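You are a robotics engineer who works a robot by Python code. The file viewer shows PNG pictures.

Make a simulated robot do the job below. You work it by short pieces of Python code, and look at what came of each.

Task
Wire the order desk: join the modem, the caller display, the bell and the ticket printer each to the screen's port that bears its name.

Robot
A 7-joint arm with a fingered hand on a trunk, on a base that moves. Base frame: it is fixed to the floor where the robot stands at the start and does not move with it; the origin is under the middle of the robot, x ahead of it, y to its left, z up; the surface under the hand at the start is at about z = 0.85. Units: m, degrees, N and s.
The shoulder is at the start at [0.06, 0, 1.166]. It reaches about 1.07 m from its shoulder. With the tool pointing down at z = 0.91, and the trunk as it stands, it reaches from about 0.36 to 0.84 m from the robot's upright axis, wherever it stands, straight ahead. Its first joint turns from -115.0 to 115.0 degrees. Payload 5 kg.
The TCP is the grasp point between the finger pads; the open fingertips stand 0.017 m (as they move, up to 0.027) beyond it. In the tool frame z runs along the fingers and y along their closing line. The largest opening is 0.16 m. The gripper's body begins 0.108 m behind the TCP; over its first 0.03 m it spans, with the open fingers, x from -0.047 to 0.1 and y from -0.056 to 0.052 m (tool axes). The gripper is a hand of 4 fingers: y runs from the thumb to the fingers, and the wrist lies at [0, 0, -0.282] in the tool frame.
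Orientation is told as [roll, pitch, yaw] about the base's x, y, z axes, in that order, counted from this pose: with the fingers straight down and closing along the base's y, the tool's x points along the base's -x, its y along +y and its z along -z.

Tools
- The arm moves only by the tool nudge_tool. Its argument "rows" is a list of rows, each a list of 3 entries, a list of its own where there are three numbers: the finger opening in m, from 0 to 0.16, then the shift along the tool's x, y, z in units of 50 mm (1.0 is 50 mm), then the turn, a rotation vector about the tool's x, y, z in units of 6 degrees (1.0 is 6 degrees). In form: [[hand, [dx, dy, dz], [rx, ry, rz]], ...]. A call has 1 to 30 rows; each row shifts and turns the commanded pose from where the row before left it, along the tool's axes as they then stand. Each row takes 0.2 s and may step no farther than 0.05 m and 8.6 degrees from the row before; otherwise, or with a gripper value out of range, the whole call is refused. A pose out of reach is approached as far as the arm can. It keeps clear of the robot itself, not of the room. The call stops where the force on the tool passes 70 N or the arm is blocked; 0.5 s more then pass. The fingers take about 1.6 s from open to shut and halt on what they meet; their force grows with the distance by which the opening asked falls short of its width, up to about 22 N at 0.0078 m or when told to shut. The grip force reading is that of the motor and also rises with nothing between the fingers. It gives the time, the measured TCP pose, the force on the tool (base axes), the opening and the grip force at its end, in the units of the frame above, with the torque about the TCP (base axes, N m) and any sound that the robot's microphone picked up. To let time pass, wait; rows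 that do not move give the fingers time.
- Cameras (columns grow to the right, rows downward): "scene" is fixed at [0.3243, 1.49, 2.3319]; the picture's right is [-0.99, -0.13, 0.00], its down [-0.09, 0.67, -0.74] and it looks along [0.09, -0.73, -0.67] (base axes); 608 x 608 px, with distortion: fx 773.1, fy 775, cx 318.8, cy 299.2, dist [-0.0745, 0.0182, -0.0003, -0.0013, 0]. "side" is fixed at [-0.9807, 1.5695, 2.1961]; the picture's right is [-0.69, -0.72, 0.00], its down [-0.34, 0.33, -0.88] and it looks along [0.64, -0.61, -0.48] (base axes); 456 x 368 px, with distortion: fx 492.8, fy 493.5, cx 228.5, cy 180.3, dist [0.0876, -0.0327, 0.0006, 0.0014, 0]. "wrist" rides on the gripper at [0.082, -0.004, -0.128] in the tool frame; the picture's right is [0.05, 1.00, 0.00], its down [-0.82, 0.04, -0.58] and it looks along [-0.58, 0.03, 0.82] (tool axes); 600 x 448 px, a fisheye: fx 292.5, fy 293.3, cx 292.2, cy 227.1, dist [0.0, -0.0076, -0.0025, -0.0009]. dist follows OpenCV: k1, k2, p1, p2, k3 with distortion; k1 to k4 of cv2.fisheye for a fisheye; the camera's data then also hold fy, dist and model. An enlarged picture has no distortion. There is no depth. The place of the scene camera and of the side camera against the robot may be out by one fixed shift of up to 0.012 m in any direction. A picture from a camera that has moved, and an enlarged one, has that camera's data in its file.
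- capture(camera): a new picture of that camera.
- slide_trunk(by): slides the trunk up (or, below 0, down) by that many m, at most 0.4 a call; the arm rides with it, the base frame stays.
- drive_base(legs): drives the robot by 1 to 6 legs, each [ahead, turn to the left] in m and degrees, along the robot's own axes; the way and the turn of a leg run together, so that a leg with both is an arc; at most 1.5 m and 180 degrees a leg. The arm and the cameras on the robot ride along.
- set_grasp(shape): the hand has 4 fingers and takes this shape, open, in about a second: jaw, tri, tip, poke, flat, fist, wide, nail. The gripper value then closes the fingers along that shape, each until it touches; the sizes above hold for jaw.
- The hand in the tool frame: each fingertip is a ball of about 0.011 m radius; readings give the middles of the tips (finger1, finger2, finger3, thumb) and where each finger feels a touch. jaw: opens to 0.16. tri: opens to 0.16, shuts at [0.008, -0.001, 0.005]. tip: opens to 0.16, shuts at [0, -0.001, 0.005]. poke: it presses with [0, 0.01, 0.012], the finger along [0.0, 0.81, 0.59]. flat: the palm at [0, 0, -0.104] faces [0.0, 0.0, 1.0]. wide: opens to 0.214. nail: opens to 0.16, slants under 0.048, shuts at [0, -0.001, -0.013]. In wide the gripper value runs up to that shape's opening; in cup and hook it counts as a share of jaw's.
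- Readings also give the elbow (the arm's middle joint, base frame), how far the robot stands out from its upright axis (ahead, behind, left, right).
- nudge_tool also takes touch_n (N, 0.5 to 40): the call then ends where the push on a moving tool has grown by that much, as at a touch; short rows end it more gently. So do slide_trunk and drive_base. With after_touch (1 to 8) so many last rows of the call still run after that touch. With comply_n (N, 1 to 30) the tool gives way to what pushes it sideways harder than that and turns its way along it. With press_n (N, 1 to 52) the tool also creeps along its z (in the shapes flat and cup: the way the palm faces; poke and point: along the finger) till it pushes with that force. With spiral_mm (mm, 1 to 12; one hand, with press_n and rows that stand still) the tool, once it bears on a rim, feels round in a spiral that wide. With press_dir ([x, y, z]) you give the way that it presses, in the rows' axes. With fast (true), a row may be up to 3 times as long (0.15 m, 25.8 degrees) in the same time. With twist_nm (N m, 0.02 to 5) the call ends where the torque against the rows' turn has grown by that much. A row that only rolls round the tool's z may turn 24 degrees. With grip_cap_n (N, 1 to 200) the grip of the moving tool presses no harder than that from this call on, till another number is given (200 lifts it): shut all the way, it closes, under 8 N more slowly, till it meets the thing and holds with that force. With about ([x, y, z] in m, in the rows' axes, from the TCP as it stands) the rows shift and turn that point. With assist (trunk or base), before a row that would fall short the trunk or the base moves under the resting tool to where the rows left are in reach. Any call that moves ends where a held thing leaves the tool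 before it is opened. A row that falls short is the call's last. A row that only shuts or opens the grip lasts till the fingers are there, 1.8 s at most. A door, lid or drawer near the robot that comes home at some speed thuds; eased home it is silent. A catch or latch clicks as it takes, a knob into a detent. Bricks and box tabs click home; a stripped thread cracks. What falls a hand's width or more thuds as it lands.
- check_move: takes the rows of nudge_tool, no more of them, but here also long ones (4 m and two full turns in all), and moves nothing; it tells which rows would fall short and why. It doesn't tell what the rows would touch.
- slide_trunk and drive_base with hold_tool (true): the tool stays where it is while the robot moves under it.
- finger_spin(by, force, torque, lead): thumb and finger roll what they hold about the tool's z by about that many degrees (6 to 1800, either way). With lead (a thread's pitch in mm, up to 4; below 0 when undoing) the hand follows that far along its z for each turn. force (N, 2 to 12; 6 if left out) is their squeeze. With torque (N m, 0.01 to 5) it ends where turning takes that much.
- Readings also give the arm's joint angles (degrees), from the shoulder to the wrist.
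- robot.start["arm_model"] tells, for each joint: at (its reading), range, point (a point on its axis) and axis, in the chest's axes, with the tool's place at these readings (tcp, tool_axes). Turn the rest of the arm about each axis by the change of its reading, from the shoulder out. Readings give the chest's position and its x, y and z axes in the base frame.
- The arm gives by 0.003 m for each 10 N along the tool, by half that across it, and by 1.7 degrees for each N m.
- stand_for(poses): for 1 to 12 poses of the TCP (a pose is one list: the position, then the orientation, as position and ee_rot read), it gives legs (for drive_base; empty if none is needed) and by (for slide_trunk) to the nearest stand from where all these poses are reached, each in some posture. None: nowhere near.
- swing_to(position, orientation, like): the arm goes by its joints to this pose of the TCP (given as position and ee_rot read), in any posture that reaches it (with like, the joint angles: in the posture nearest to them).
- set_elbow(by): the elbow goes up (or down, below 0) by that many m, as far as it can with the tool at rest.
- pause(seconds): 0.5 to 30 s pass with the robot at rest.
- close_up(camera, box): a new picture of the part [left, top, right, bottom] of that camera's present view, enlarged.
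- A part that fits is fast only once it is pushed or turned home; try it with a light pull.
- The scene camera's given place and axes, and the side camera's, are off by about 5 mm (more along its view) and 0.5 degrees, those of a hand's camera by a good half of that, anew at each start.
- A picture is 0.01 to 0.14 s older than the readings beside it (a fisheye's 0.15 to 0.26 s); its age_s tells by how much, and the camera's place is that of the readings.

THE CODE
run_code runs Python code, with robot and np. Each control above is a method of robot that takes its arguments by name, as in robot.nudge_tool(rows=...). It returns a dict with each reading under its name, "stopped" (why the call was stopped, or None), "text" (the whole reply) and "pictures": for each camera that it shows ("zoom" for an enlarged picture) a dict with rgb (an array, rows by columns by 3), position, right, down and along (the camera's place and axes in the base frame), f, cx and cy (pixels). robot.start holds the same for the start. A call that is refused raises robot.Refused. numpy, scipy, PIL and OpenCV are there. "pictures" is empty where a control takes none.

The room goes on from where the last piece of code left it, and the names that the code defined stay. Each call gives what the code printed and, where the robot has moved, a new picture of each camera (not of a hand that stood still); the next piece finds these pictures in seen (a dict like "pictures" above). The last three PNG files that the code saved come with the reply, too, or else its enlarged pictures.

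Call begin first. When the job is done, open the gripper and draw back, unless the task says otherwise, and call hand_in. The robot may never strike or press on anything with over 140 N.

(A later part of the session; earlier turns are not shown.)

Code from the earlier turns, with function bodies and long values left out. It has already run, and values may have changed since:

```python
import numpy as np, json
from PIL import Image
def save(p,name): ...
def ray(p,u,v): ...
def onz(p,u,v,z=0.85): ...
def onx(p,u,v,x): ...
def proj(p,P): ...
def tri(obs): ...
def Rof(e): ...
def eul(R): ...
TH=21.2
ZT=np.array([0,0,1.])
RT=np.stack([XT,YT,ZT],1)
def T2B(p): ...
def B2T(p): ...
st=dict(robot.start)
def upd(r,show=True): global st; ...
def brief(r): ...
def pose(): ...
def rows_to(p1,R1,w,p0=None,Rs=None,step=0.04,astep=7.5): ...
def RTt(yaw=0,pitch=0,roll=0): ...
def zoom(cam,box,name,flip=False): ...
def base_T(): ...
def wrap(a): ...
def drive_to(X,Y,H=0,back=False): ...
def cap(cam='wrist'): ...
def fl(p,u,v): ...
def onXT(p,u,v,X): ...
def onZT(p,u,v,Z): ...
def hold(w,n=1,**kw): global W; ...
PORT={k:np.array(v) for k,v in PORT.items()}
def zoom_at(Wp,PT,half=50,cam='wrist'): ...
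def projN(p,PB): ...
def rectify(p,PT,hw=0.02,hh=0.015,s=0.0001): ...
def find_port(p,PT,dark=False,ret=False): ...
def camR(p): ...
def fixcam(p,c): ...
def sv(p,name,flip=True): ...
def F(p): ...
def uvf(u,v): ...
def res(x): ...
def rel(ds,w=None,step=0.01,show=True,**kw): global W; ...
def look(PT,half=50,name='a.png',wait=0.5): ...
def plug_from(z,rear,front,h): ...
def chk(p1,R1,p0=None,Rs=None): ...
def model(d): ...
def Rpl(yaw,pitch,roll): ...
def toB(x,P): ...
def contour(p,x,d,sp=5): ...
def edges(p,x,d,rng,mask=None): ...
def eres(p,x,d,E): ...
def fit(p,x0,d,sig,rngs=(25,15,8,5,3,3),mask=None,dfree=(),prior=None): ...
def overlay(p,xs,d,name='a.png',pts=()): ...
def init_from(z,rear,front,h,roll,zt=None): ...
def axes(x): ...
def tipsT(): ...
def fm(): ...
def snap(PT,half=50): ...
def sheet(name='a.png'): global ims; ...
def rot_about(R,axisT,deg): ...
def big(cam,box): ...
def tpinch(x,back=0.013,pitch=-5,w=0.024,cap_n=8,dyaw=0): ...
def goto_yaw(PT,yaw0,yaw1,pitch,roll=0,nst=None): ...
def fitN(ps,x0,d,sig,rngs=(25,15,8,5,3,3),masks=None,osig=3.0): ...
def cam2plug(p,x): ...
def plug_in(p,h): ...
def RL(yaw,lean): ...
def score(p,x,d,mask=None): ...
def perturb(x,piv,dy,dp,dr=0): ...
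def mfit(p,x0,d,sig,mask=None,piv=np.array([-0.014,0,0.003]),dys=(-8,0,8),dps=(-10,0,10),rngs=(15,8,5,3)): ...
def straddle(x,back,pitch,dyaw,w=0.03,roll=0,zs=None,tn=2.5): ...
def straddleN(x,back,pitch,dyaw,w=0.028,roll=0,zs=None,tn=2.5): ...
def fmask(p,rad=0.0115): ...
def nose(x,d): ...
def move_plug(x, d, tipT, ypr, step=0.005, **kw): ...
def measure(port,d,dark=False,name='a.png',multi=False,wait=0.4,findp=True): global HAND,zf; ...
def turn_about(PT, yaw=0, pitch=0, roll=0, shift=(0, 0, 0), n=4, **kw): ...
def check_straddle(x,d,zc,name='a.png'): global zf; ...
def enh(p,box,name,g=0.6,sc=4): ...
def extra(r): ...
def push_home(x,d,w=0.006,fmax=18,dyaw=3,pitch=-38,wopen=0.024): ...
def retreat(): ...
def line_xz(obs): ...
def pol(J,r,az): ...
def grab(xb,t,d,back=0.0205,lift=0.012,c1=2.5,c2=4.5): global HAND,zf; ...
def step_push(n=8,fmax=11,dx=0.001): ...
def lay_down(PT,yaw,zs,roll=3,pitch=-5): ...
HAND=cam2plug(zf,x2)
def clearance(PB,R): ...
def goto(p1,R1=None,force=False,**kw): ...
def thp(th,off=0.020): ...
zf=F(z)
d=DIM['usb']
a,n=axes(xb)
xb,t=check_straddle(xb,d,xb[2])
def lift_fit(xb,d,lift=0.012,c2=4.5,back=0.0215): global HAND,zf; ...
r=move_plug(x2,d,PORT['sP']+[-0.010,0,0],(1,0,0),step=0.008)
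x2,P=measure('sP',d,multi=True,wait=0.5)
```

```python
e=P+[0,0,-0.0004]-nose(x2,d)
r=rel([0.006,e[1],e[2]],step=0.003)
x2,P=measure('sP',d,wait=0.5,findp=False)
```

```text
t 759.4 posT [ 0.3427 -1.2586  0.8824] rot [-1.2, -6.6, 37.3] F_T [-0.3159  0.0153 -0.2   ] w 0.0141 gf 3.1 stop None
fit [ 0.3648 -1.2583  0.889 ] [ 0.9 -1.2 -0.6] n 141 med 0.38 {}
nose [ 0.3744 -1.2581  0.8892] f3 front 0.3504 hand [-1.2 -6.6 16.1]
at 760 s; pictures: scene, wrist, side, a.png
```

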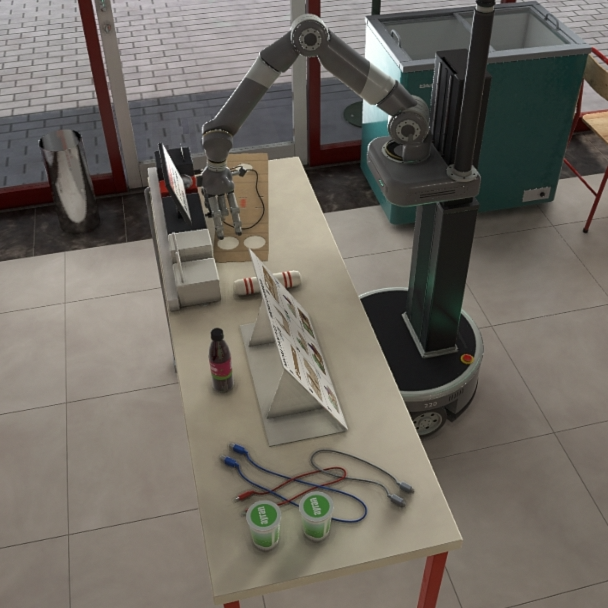

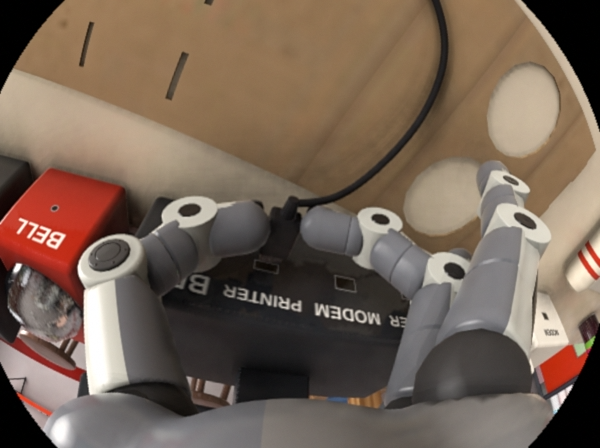

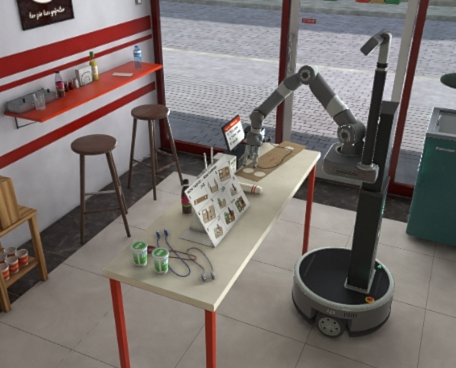

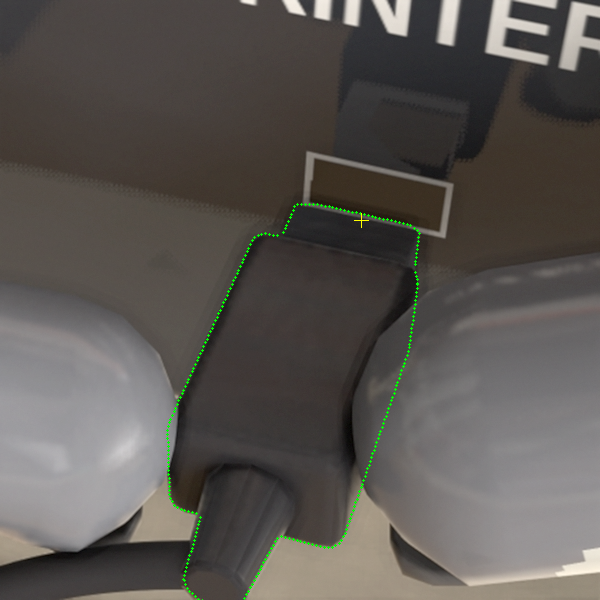

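```python
r=rel([0,-0.0002,0.0003],show=False)
r=rel([0.012,0,0],step=0.0008,touch_n=2.5); print(r.get('touch'),extra(r))
x2,_=measure('sP',d,wait=0.5,findp=False)
```

```text
t 763.0 posT [ 0.3488 -1.2577  0.8835] rot [-1.1, -6.6, 37.1] F_T [-0.9058 -0.3995  0.1   ] w 0.0143 gf 2.9 stop stopped in row 10: the force on the tool changed by as much as was asked; the commanded pose now lies on the row's line, as far along as the tool got
[None, [0.0013, 0.0082, -0.012], None, [-0.003, -0.0104, -0.0124]] []
fit [ 0.3715 -1.2571  0.8906] [ 0.4 -0.5 -1.1] n 130 med 0.47 {}
nose [ 0.3811 -1.2571  0.8907] f3 front 0.3567 hand [-1.2 -6.6 16.1]
at 764 s; pictures: scene, wrist, side, a.png
```

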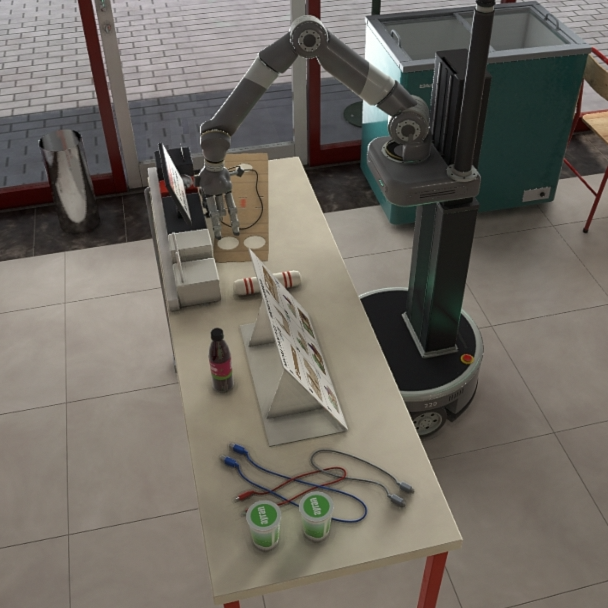

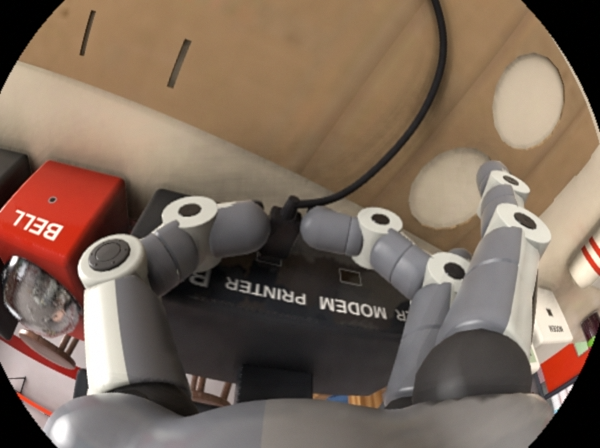

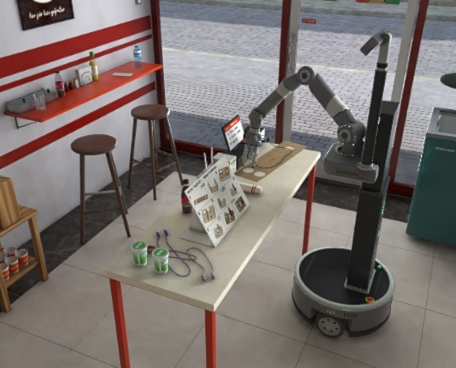

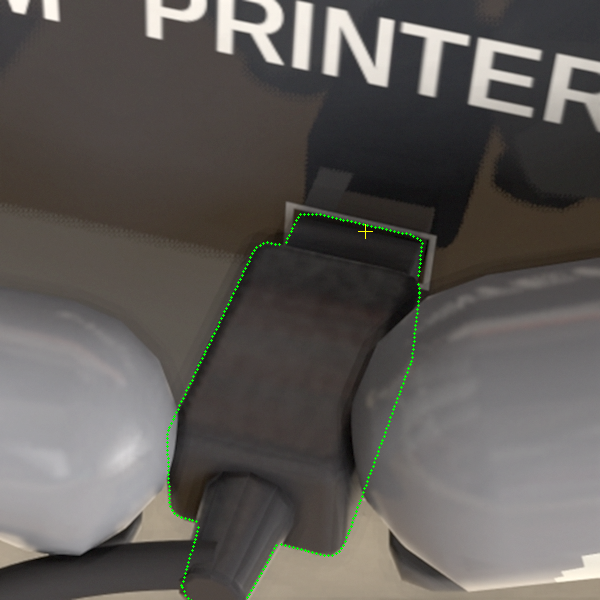

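```python
hold(0.0,2,grip_cap_n=9); fm()
step_push(5,fmax=7.5)
x2,_=measure('sP',d,wait=0.5,findp=False)
```

```text
F [-0.3 -0.4  0.1] touch [None, [0.0008, 0.0079, -0.011], None, [-0.0043, -0.0104, -0.0099]] w 0.0134 f2 [ 0.3429 -1.2427  0.8956]
   X 0.3491 [-2.5 -1.  -0.2] w 0.0137 -x-x []
   X 0.3495 [-3.2 -0.8  0.4] w 0.0137 -x-x []
   X 0.35 [-4.  -2.1  0.4] w 0.0137 -x-x []
   X 0.3507 [-4.7 -0.5 -0.1] w 0.0137 -x-x []
   X 0.3527 [-5.3 -2.   1. ] w 0.0137 -x-x []
fit [ 0.3733 -1.2602  0.8905] [ 4.2 -0.1  1.1] n 115 med 0.63 {}
nose [ 0.3828 -1.2595  0.8906] f3 front 0.3655 hand [-1.2 -6.5 15.9]
at 771 s; pictures: scene, wrist, side, a.png
```

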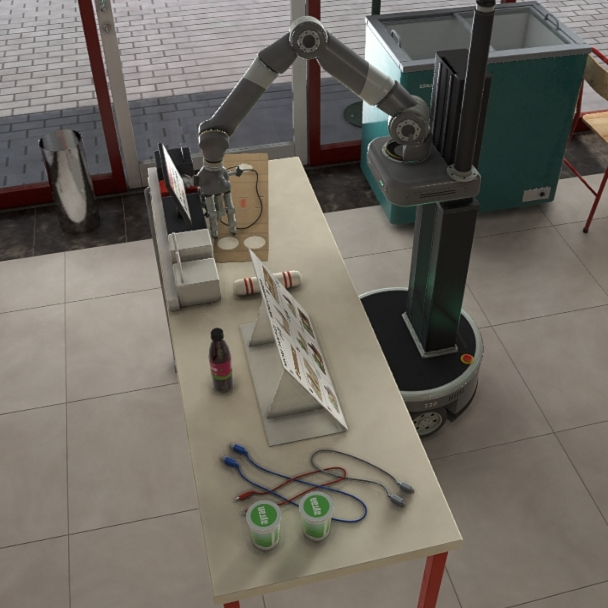

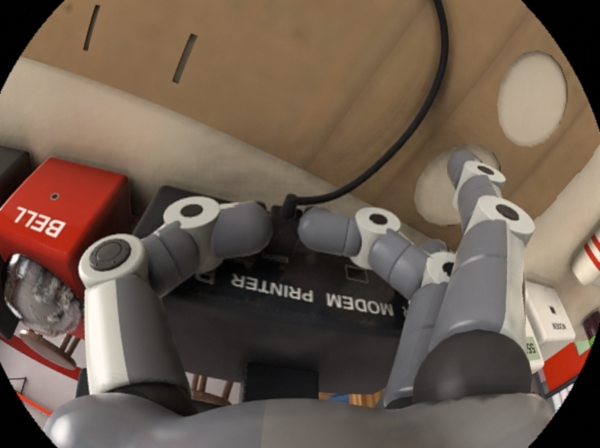

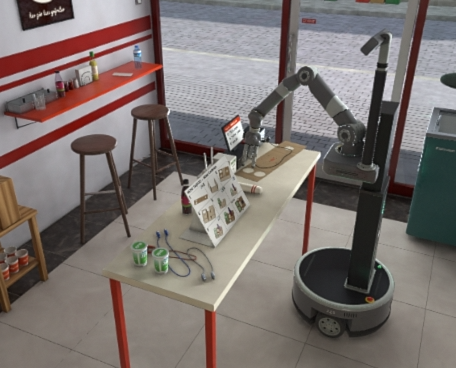

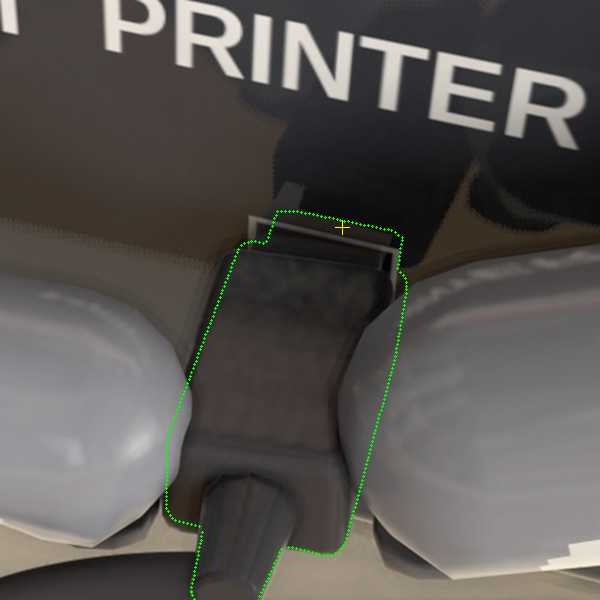

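```python
im=np.asarray(zf['rgb']).astype(float)
Image.fromarray((255*np.clip((im-15)/80,0,1)**0.8).astype(np.uint8)[::-1,::-1]).save('b.png')
xg=x2.copy(); xg[1]=-1.2585; xg[3]=6; xg[2]=0.889
x3=mfit(zf,xg,d,[.002,.002,.002,6,6,6],mask=fmask(zf),dys=(-4,0,4),dps=(-6,0,6),piv=np.array([0.006,0,0]))
overlay(zf,[x3],d,'a.png'); print(nose(x3,d))
```

```text
  score 88.1 [ 0.3718 -1.2592  0.8903] [ 6.8  4.3 -0.4]
  score 87.8 [ 0.3719 -1.2592  0.8902] [ 6.9  4.3 -0.5]
  score 85.2 [ 0.3716 -1.2593  0.8905] [ 6.9  4.5 -0.4]
[ 0.3813 -1.2581  0.8896]
at 771 s; pictures: b.png, a.png
```

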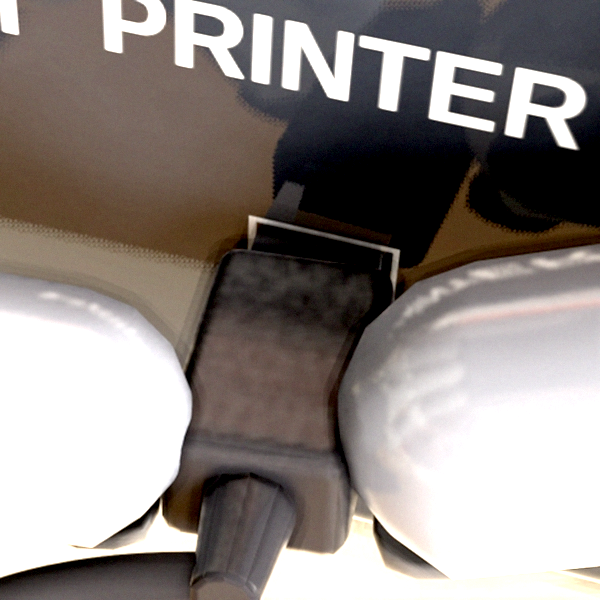

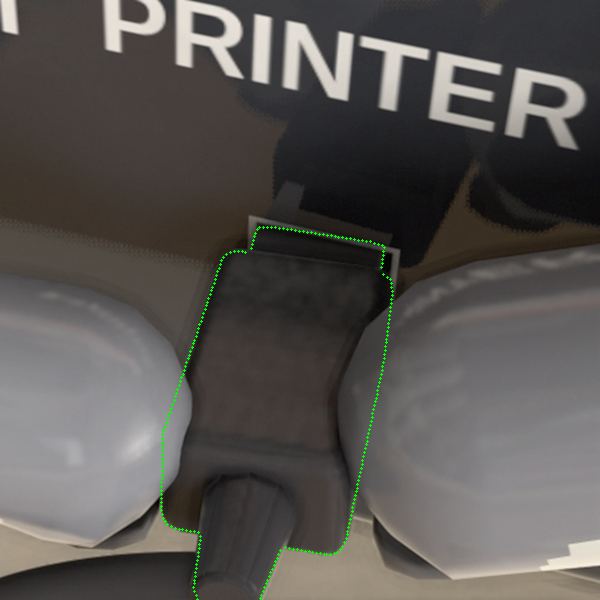

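```python
HAND=cam2plug(zf,x3)
rel([-0.0015,0,0],show=False); fm()
r=turn_about(nose(x3,d),yaw=-4,pitch=-3,shift=(0,0.0012,-0.0005),n=4); fm()
def meas2(port,d,**kw):
    global zf,HAND
    upd(robot.pause(seconds=0.5),False)
    Wb=cap(); xg=plug_in(F(Wb),HAND)
    z=zoom_at(Wb,xg[:3]-Rpl(*xg[3:])[:,0]*0.004+ZT*0.001,50); zf=F(z)
    x=mfit(zf,xg,d,[.002,.002,.002,6,6,6],mask=fmask(zf),dys=(-4,0,4),dps=(-5,0,5),piv=np.array([0.0,0,0]),rngs=(10,6,4,3))
    HAND=cam2plug(zf,x); overlay(zf,[x],d,'a.png',pts=[nose(x,d)])
    im=np.asarray(zf['rgb']).astype(float); lo,hi=kw.get('lo',15),kw.get('hi',95)
    Image.fromarray((255*np.clip((im-lo)/(hi-lo),0,1)**0.8).astype(np.uint8)[::-1,::-1]).save('b.png')
    print('nose',nose(x,d),'f3 front',round(tipsT()[2][0]+0.0095,4),'hand',np.round(eul(pose()[1])-[0,0,TH],1)); return x
x3=meas2('sP',d)
```

```text
F [-2.9 -1.6  0.2] touch [None, [0.0022, 0.0082, -0.0122], None, [-0.0033, -0.0095, -0.0127]] w 0.0137 f2 [ 0.3465 -1.2467  0.8957]
t 773.1 posT [ 0.3524 -1.2578  0.8819] rot [-2.1, -9.5, 33.2] F_T [-4.9419 -3.3389  0.5   ] w 0.0136 gf 9.1 stop None
   F [-3.6 -3.5  0.2] touch [None, [0.0017, 0.0073, -0.0122], None, [-0.0035, -0.0101, -0.011]] w 0.013 f2 [ 0.3472 -1.2431  0.8942]
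  score 101.4 [ 0.3725 -1.2582  0.8894] [1.1 0.7 0.4]
  score 97.9 [ 0.3725 -1.2582  0.8894] [1.1 0.7 0.3]
  score 94.4 [ 0.3726 -1.258   0.8893] [1.3 0.7 0.7]
nose [ 0.3821 -1.258   0.8893] f3 front 0.3722 hand [-2.1 -9.5 12. ]
at 774 s; pictures: scene, wrist, side, a.png, b.png
```

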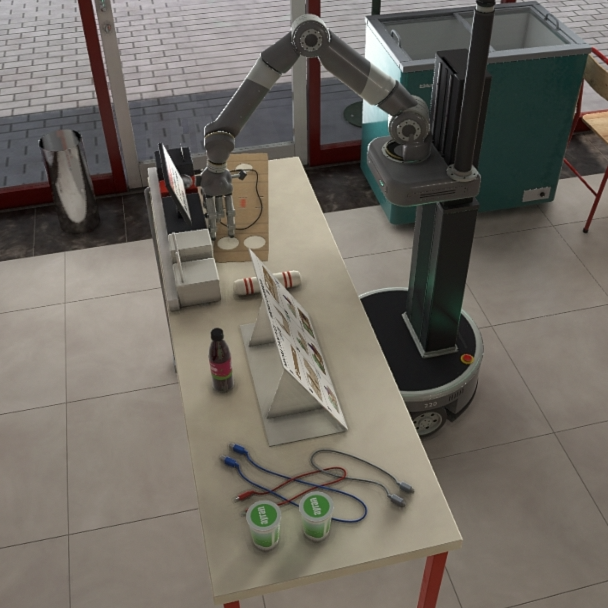

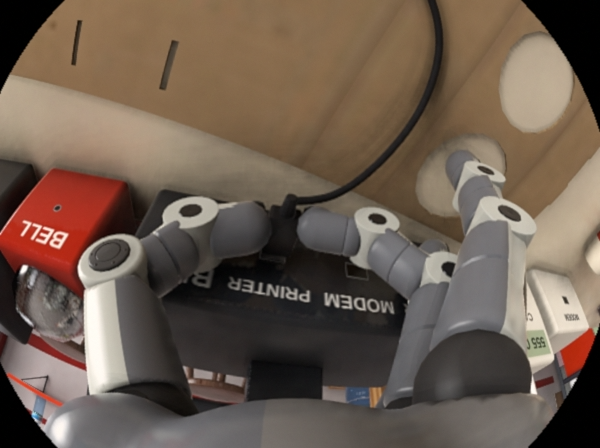

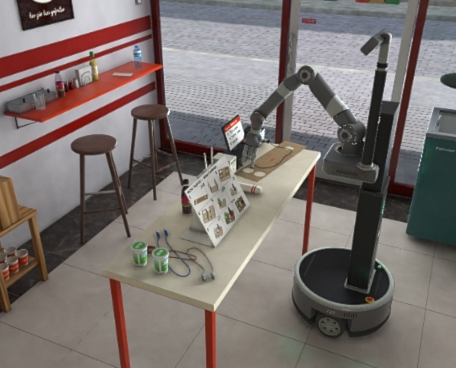

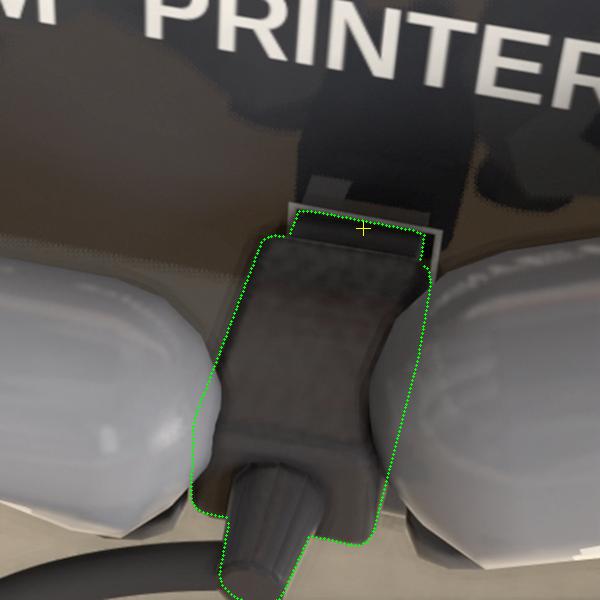

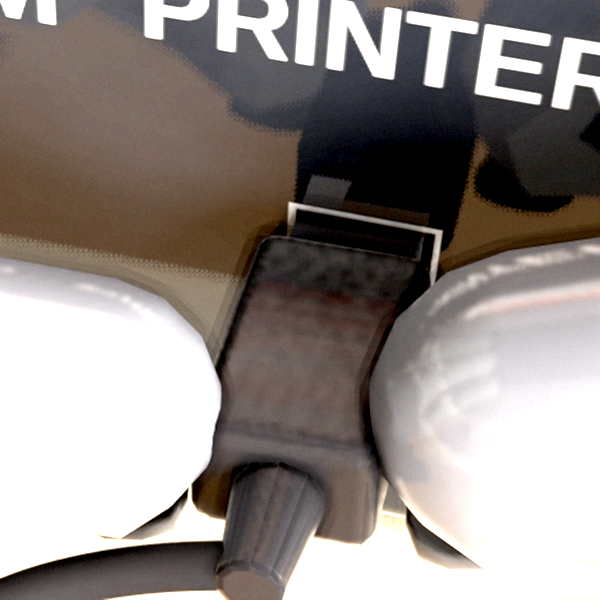

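```python
hold(0.0,1,grip_cap_n=10.5)
step_push(3,fmax=9)
x3=meas2('sP',d)
```

```text
X 0.3524 [-5.7 -3.4  0.7] w 0.013 -x-x []
   X 0.3536 [-8.6 -4.6  1.5] w 0.0131 -x-x []
   X 0.3533 [-9.  -5.1 -0.1] w 0.0131 -x-x []
  score 92.3 [ 0.3729 -1.2577  0.8904] [ 1.1  0.1 -0. ]
  score 91.8 [ 0.3729 -1.2577  0.8904] [1.1 0.2 0.1]
  score 88.9 [ 0.3721 -1.2578  0.8908] [1.3 2.3 0.5]
nose [ 0.3825 -1.2575  0.8904] f3 front 0.3733 hand [-2.1 -9.4 11.9]
at 778 s; pictures: scene, wrist, side, a.png, b.png
```

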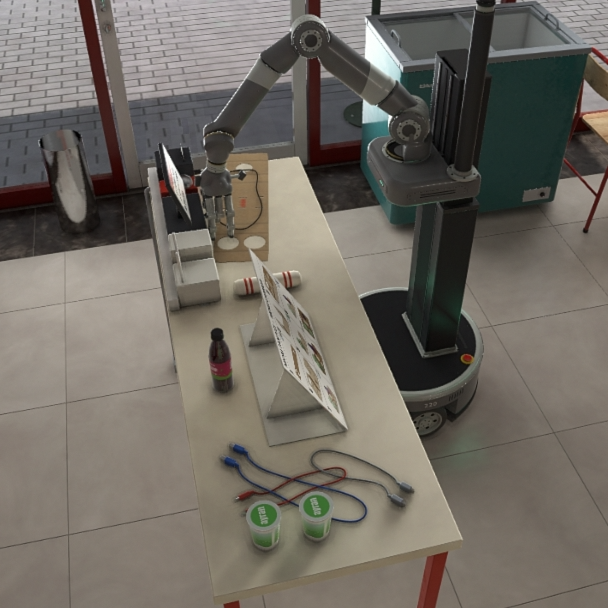

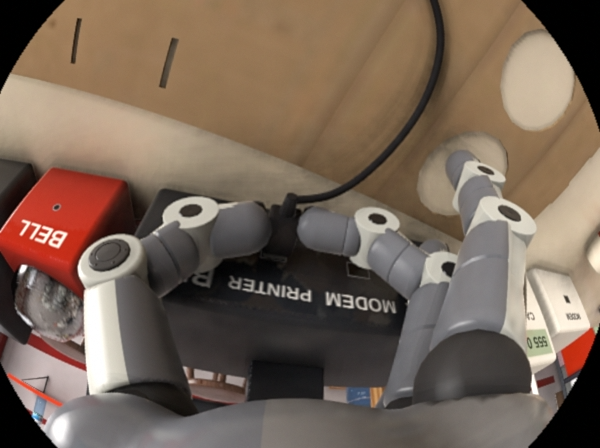

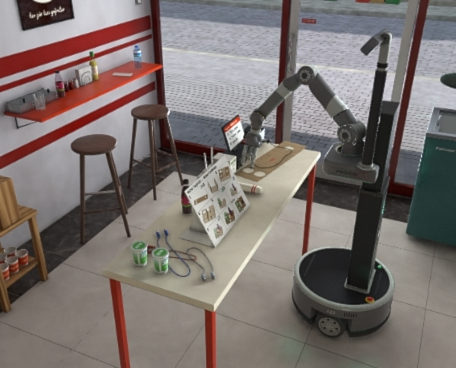

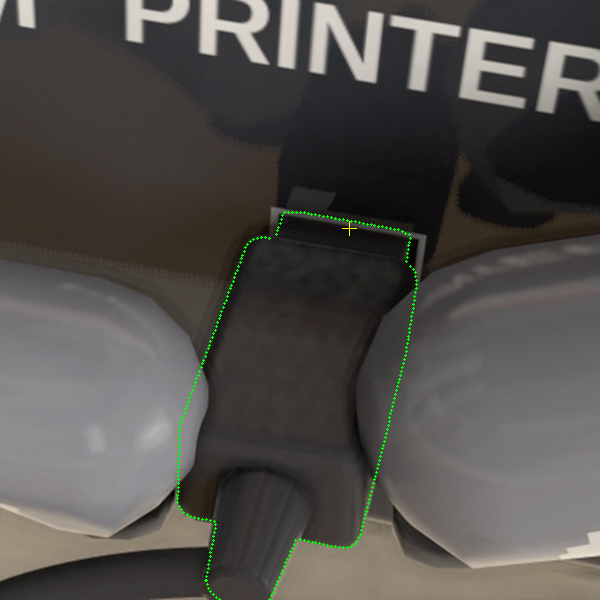

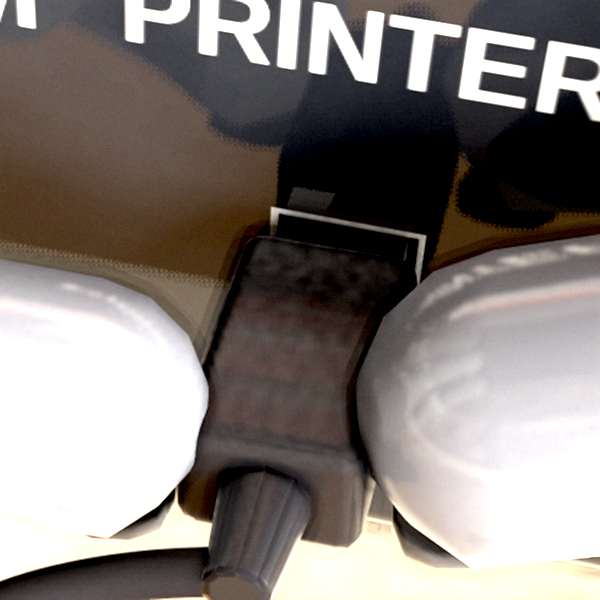

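```python
for i in range(3):
    r=rel([0,-0.0006,0],show=False); print(extra(r),end=' '); fm()
x3=meas2('sP',d)
```

```text
[]    F [-8.3 -2.9  0.8] touch [None, [0.0018, 0.0081, -0.0115], None, [-0.0038, -0.0102, -0.0095]] w 0.013 f2 [ 0.3485 -1.244   0.8925]
[]    F [-7.3 -2.3  0.5] touch [None, [0.0026, 0.0078, -0.0113], None, [-0.004, -0.0107, -0.0099]] w 0.0131 f2 [ 0.3485 -1.2441  0.8927]
[]    F [-5.9 -2.1  1. ] touch [None, [0.0022, 0.0069, -0.0108], None, [-0.0028, -0.01, -0.0109]] w 0.0131 f2 [ 0.3498 -1.2436  0.8934]
  score 89.3 [ 0.3718 -1.2572  0.8901] [2.8 2.7 1.1]
  score 87.4 [ 0.3719 -1.2572  0.89  ] [2.8 2.6 1. ]
  score 85.8 [ 0.373  -1.2571  0.8895] [ 2.5  0.5 -1.4]
nose [ 0.3814 -1.2567  0.8897] f3 front 0.3746 hand [-2.1 -9.4 12.1]
at 782 s; pictures: scene, wrist, side, a.png, b.png
```

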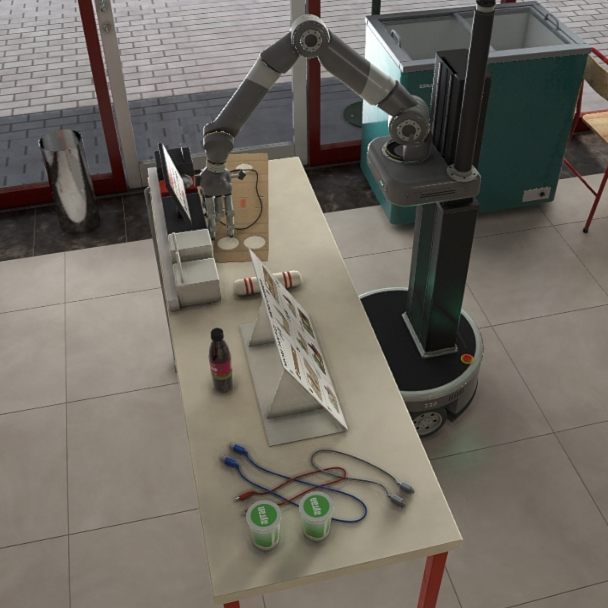

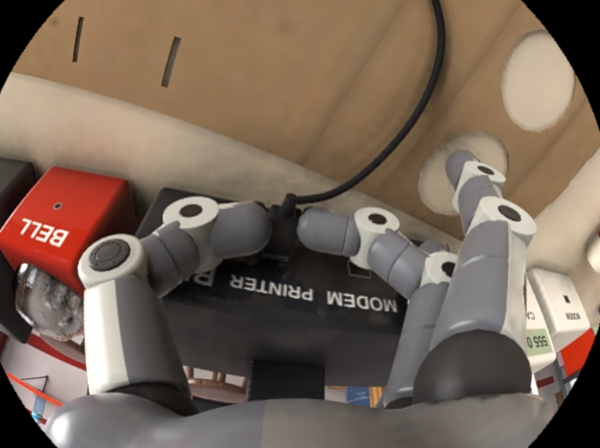

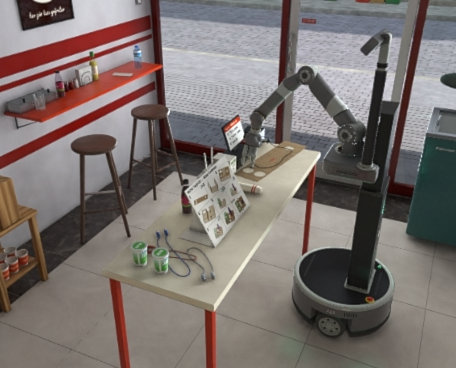

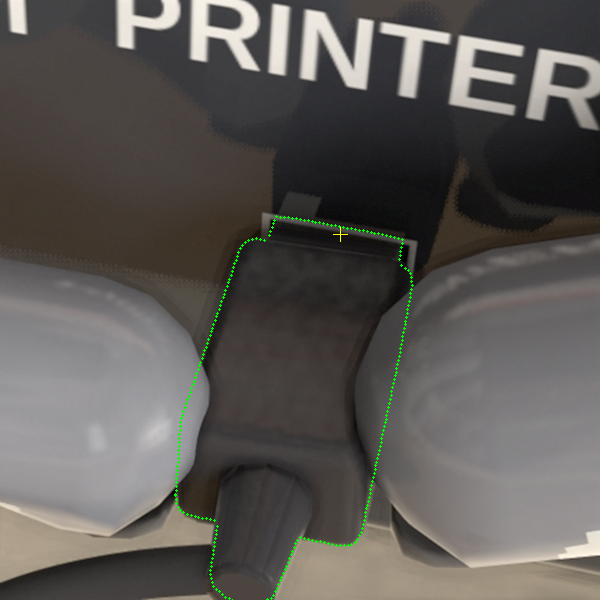

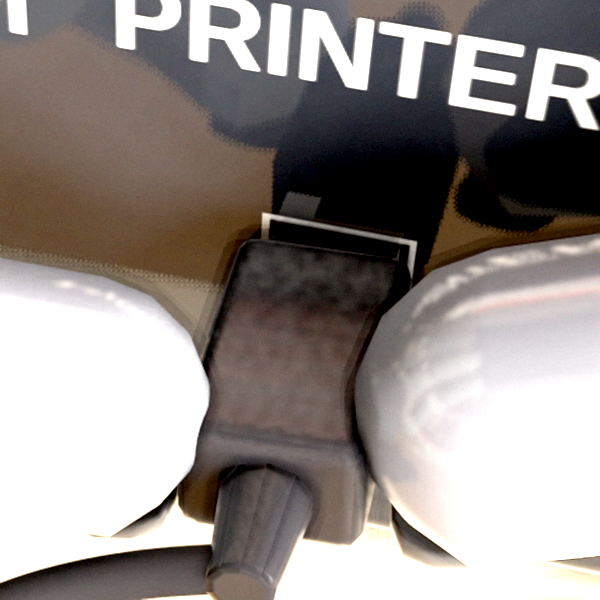

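```python
step_push(3,fmax=11)
x3=meas2('sP',d)
```

```text
X 0.3539 [-8.9 -2.4  1.4] w 0.0128 -x-x []
   X 0.3545 [-9.4 -3.5  1.1] w 0.0129 -x-x []
   X 0.3567 [-6.5 -4.2  1.5] w 0.0128 -xxx []
  score 69.7 [ 0.3751 -1.259   0.8912] [ 2.9 -3.  -4. ]
  score 58.9 [ 0.3737 -1.2593  0.8926] [ 3.3  0.4 -0.1]
  score 47.2 [ 0.377  -1.2588  0.8906] [2.8 5.5 2.3]
nose [ 0.3847 -1.2586  0.8917] f3 front 0.3765 hand [-2.1 -9.3 12.1]
at 786 s; pictures: scene, wrist, side, a.png, b.png
```

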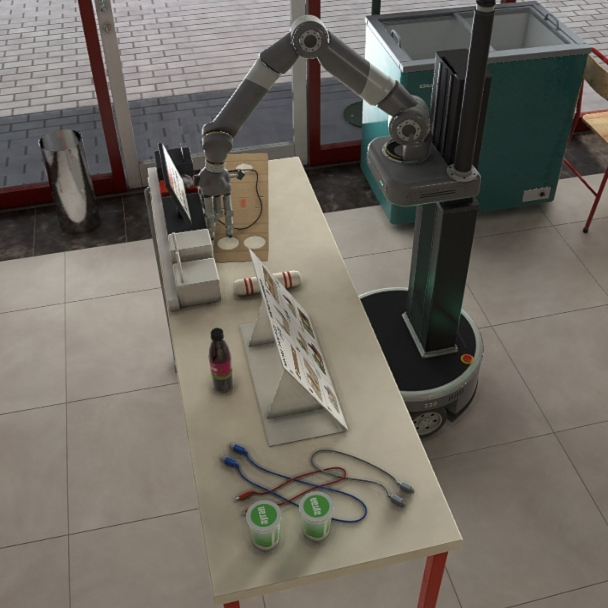

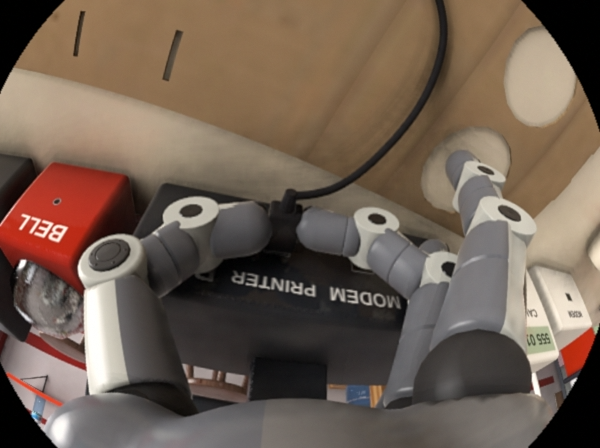

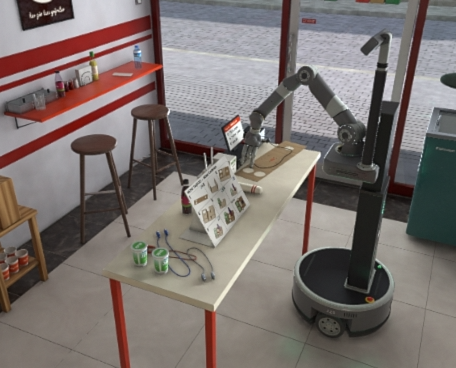

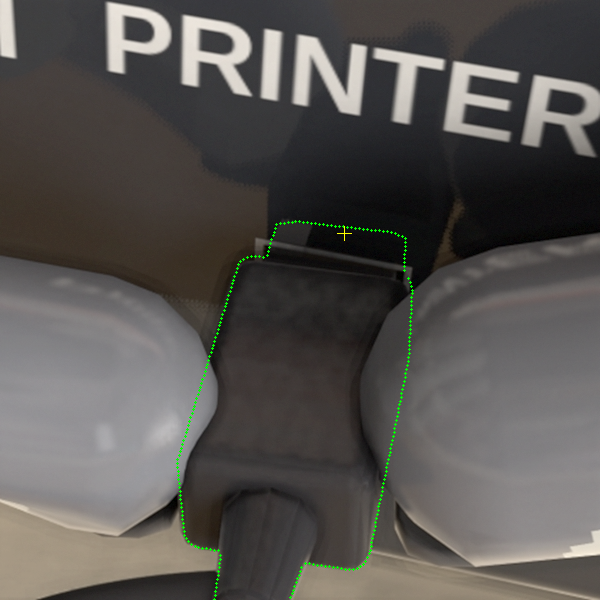

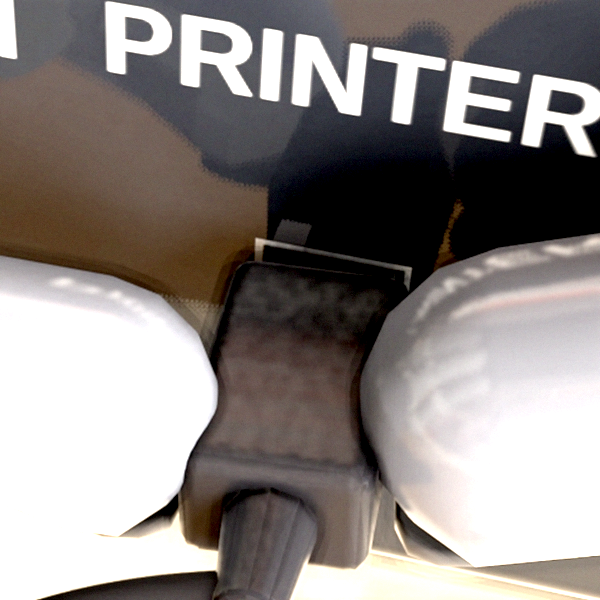

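```python
for i in range(7):
    r=rel([-0.0007,-0.0001,0],show=False); r=upd(robot.pause(seconds=0.5),False); f=RT.T@np.array(r['contact_force']); print(B2T(st['position']),np.round(f,1),[t is not None for t in r['touch']])
    if f[0]>1.8: break
x3=meas2('sP',d)
```

```text
[ 0.3567 -1.2587  0.8817] [-4.8 -2.7  1.3] [False, True, True, True]
[ 0.3564 -1.2588  0.8816] [-1.7 -3.4  1.2] [False, True, True, True]
[ 0.3564 -1.2588  0.8816] [-2.1 -2.   1.5] [False, True, True, True]
[ 0.3561 -1.2588  0.8815] [-0.1 -3.1  1.4] [False, True, False, True]
[ 0.3561 -1.2588  0.8813] [-0.2 -2.8  1.4] [False, True, False, True]
[ 0.3559 -1.2586  0.8802] [ 2.3 -2.4  0.3] [False, True, False, True]
  score 79.8 [ 0.373  -1.2581  0.8905] [ 4.8  3.6 -0.1]
  score 71.9 [ 0.375  -1.2582  0.8907] [ 3.6 -5.  -4.7]
  score 69.0 [ 0.3746 -1.2582  0.8905] [ 4.  -2.1 -3.9]
nose [ 0.3825 -1.2573  0.8899] f3 front 0.3756 hand [-2.3 -9.6 12.2]
at 791 s; pictures: scene, wrist, side, a.png, b.png
```

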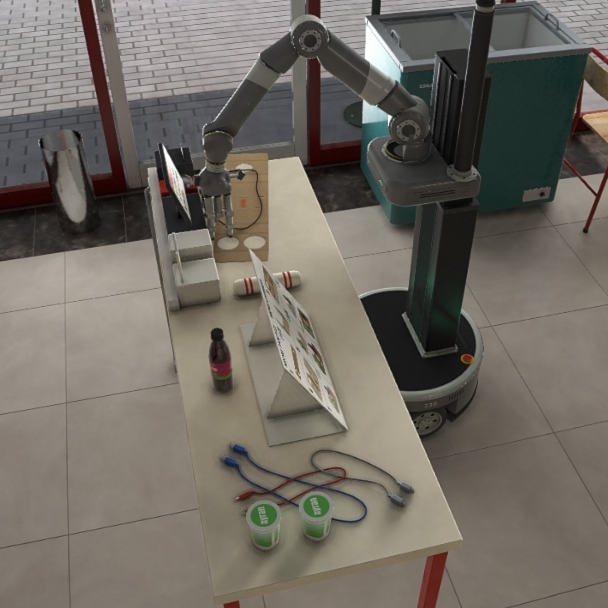

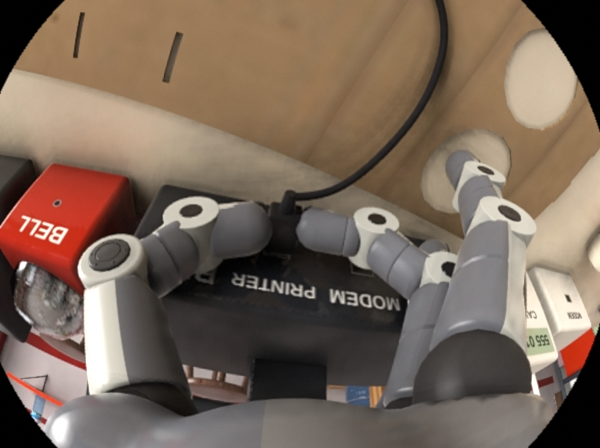

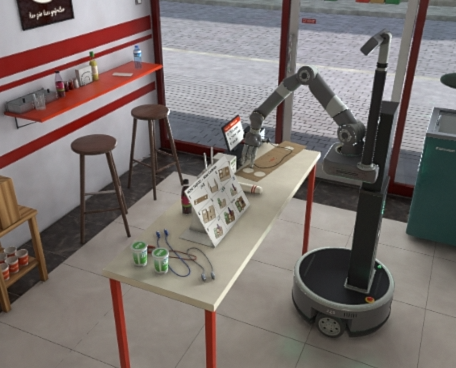

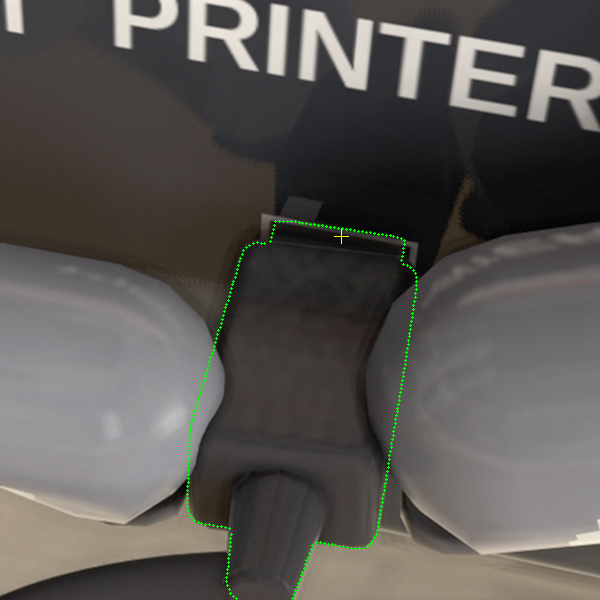

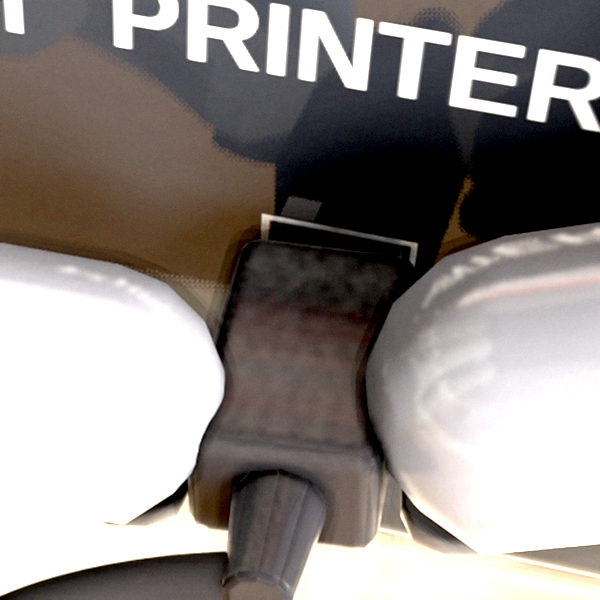

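```python
rel([0.0007,0,0],show=False)
hold(0.0,2,grip_cap_n=1.5); fm()
for i in range(3):
    r=rel([-0.001,0,0],show=False); fm()
x3=meas2('sP',d)
```

```text
F [-1.7 -1.9  1.3] touch [None, [0.0017, 0.0082, -0.0124], None, [-0.0032, -0.0087, -0.0127]] w 0.0132 f2 [ 0.3521 -1.241   0.8924]
   F [3.  0.1 0.3] touch [None, [0.0023, 0.0082, -0.0115], None, [-0.0024, -0.008, -0.0126]] w 0.0132 f2 [ 0.351  -1.2414  0.8924]
   F [1.3 0.3 0.4] touch [None, [0.0018, 0.0085, -0.0114], None, [-0.0027, -0.0094, -0.0123]] w 0.0131 f2 [ 0.3503 -1.2423  0.8934]
   F [ 1.2  0.2 -0.1] touch [None, [0.0018, 0.0078, -0.0124], None, [-0.0021, -0.0085, -0.012]] w 0.0133 f2 [ 0.348  -1.2415  0.8914]
  score 76.0 [ 0.372  -1.2585  0.887 ] [2.8 6.4 1.1]
  score 74.0 [ 0.3715 -1.2586  0.8874] [2.7 6.7 1.5]
  score 71.2 [ 0.3715 -1.2588  0.8885] [1.5 0.3 1.9]
nose [ 0.3815 -1.258   0.8859] f3 front 0.3653 hand [-2.2 -9.4 12.2]
at 798 s; pictures: scene, wrist, side, a.png, b.png
```

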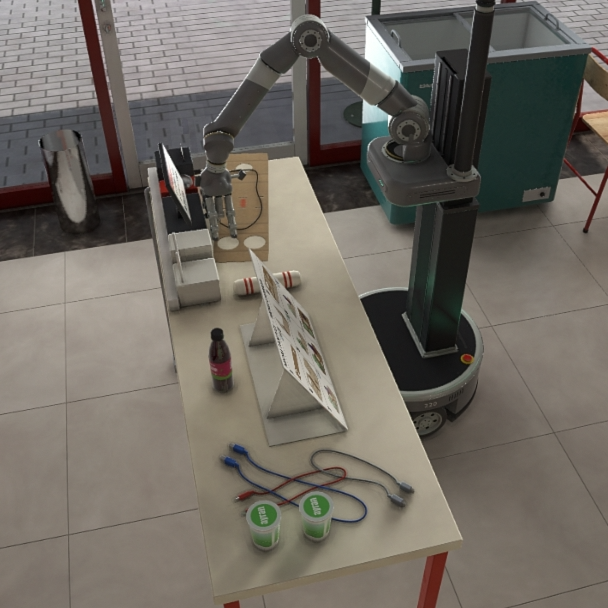

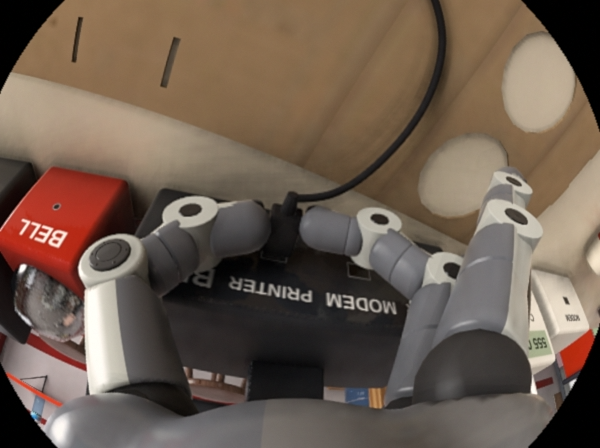

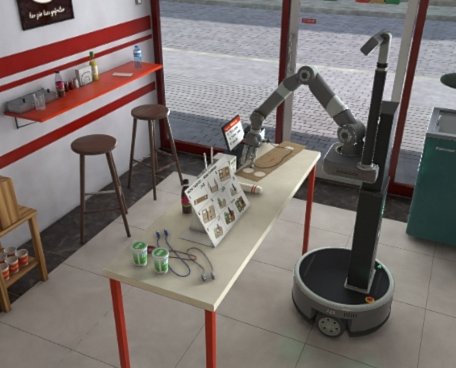

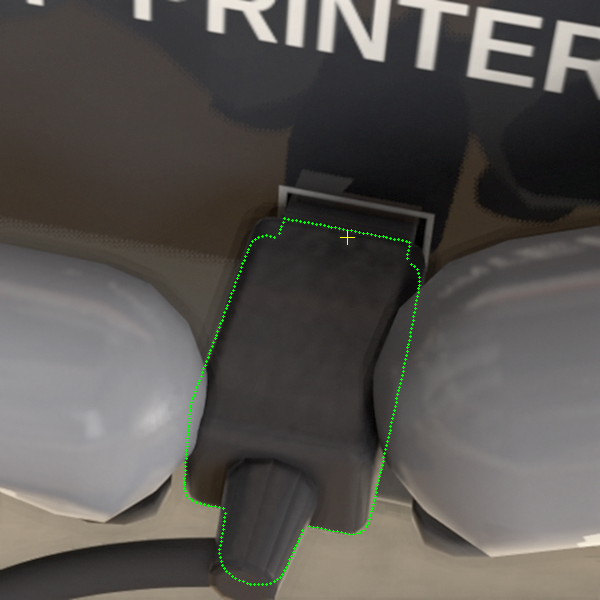

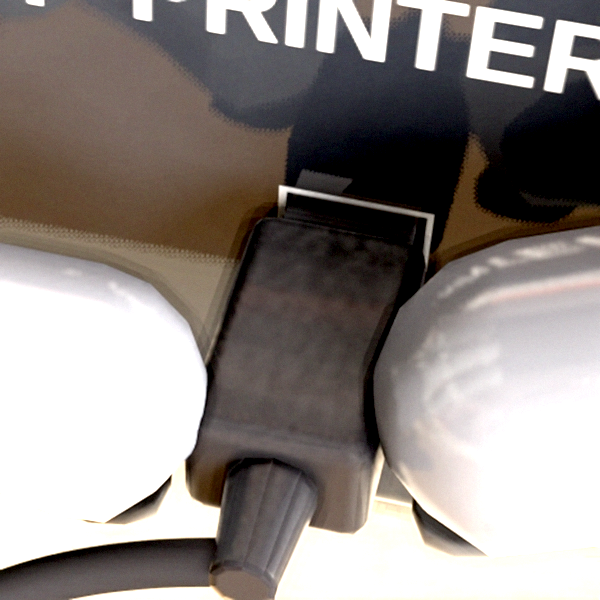

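```python
x3=np.array([0.3715,-1.2588,0.8885,1.5,0.3,1.9]); HAND=cam2plug(zf,x3)
hold(0.0,2,grip_cap_n=5); 
step_push(3,fmax=5.5)
hold(0.0,2,grip_cap_n=1.0); fm()
tp=tipsT(); print(tp[[1,3]])
r=turn_about(tp[3]*0.7+tp[1]*0.3,yaw=7,shift=(-0.002,0,0),n=7); fm(); print(tipsT()[[1,3]])
x3=meas2('sP',d)
```

```text
X 0.3532 [ 0.7 -0.1  0.8] w 0.0134 -x-x []
   X 0.3546 [-2.9 -0.  -0.7] w 0.0133 -x-x []
   X 0.3547 [-3.8 -1.6  0.3] w 0.0124 -x-x []
   F [-2.6 -1.5 -0.7] touch [None, [0.0017, 0.0086, -0.0124], None, [-0.0016, -0.0098, -0.0111]] w 0.0124 f2 [ 0.3503 -1.2423  0.8925]
[[ 0.3503 -1.2423  0.8925]
 [ 0.358  -1.2765  0.8968]]
t 805.4 posT [ 0.3542 -1.2594  0.8814] rot [-2.1, -9.8, 40.1] F_T [-0.004  -1.3928  0.7   ] w 0.0122 gf 0.4 stop None
   F [ 1.2 -1.1  0. ] touch [None, [0.0024, 0.0085, -0.0127], None, [-0.0033, -0.0106, -0.0105]] w 0.0122 f2 [ 0.3468 -1.243   0.8916]
[[ 0.3468 -1.243   0.8916]
 [ 0.3581 -1.2779  0.8951]]
  score 69.3 [ 0.3717 -1.2566  0.8895] [6.6 0.8 4.2]
  score 69.3 [ 0.3717 -1.2566  0.8895] [6.5 0.8 4. ]
  score 65.6 [ 0.3741 -1.2567  0.8877] [ 5.4 -2.2  4. ]
nose [ 0.3812 -1.2555  0.8894] f3 front 0.3537 hand [-2.2 -9.7 18.9]
at 807 s; pictures: scene, wrist, side, a.png, b.png
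```

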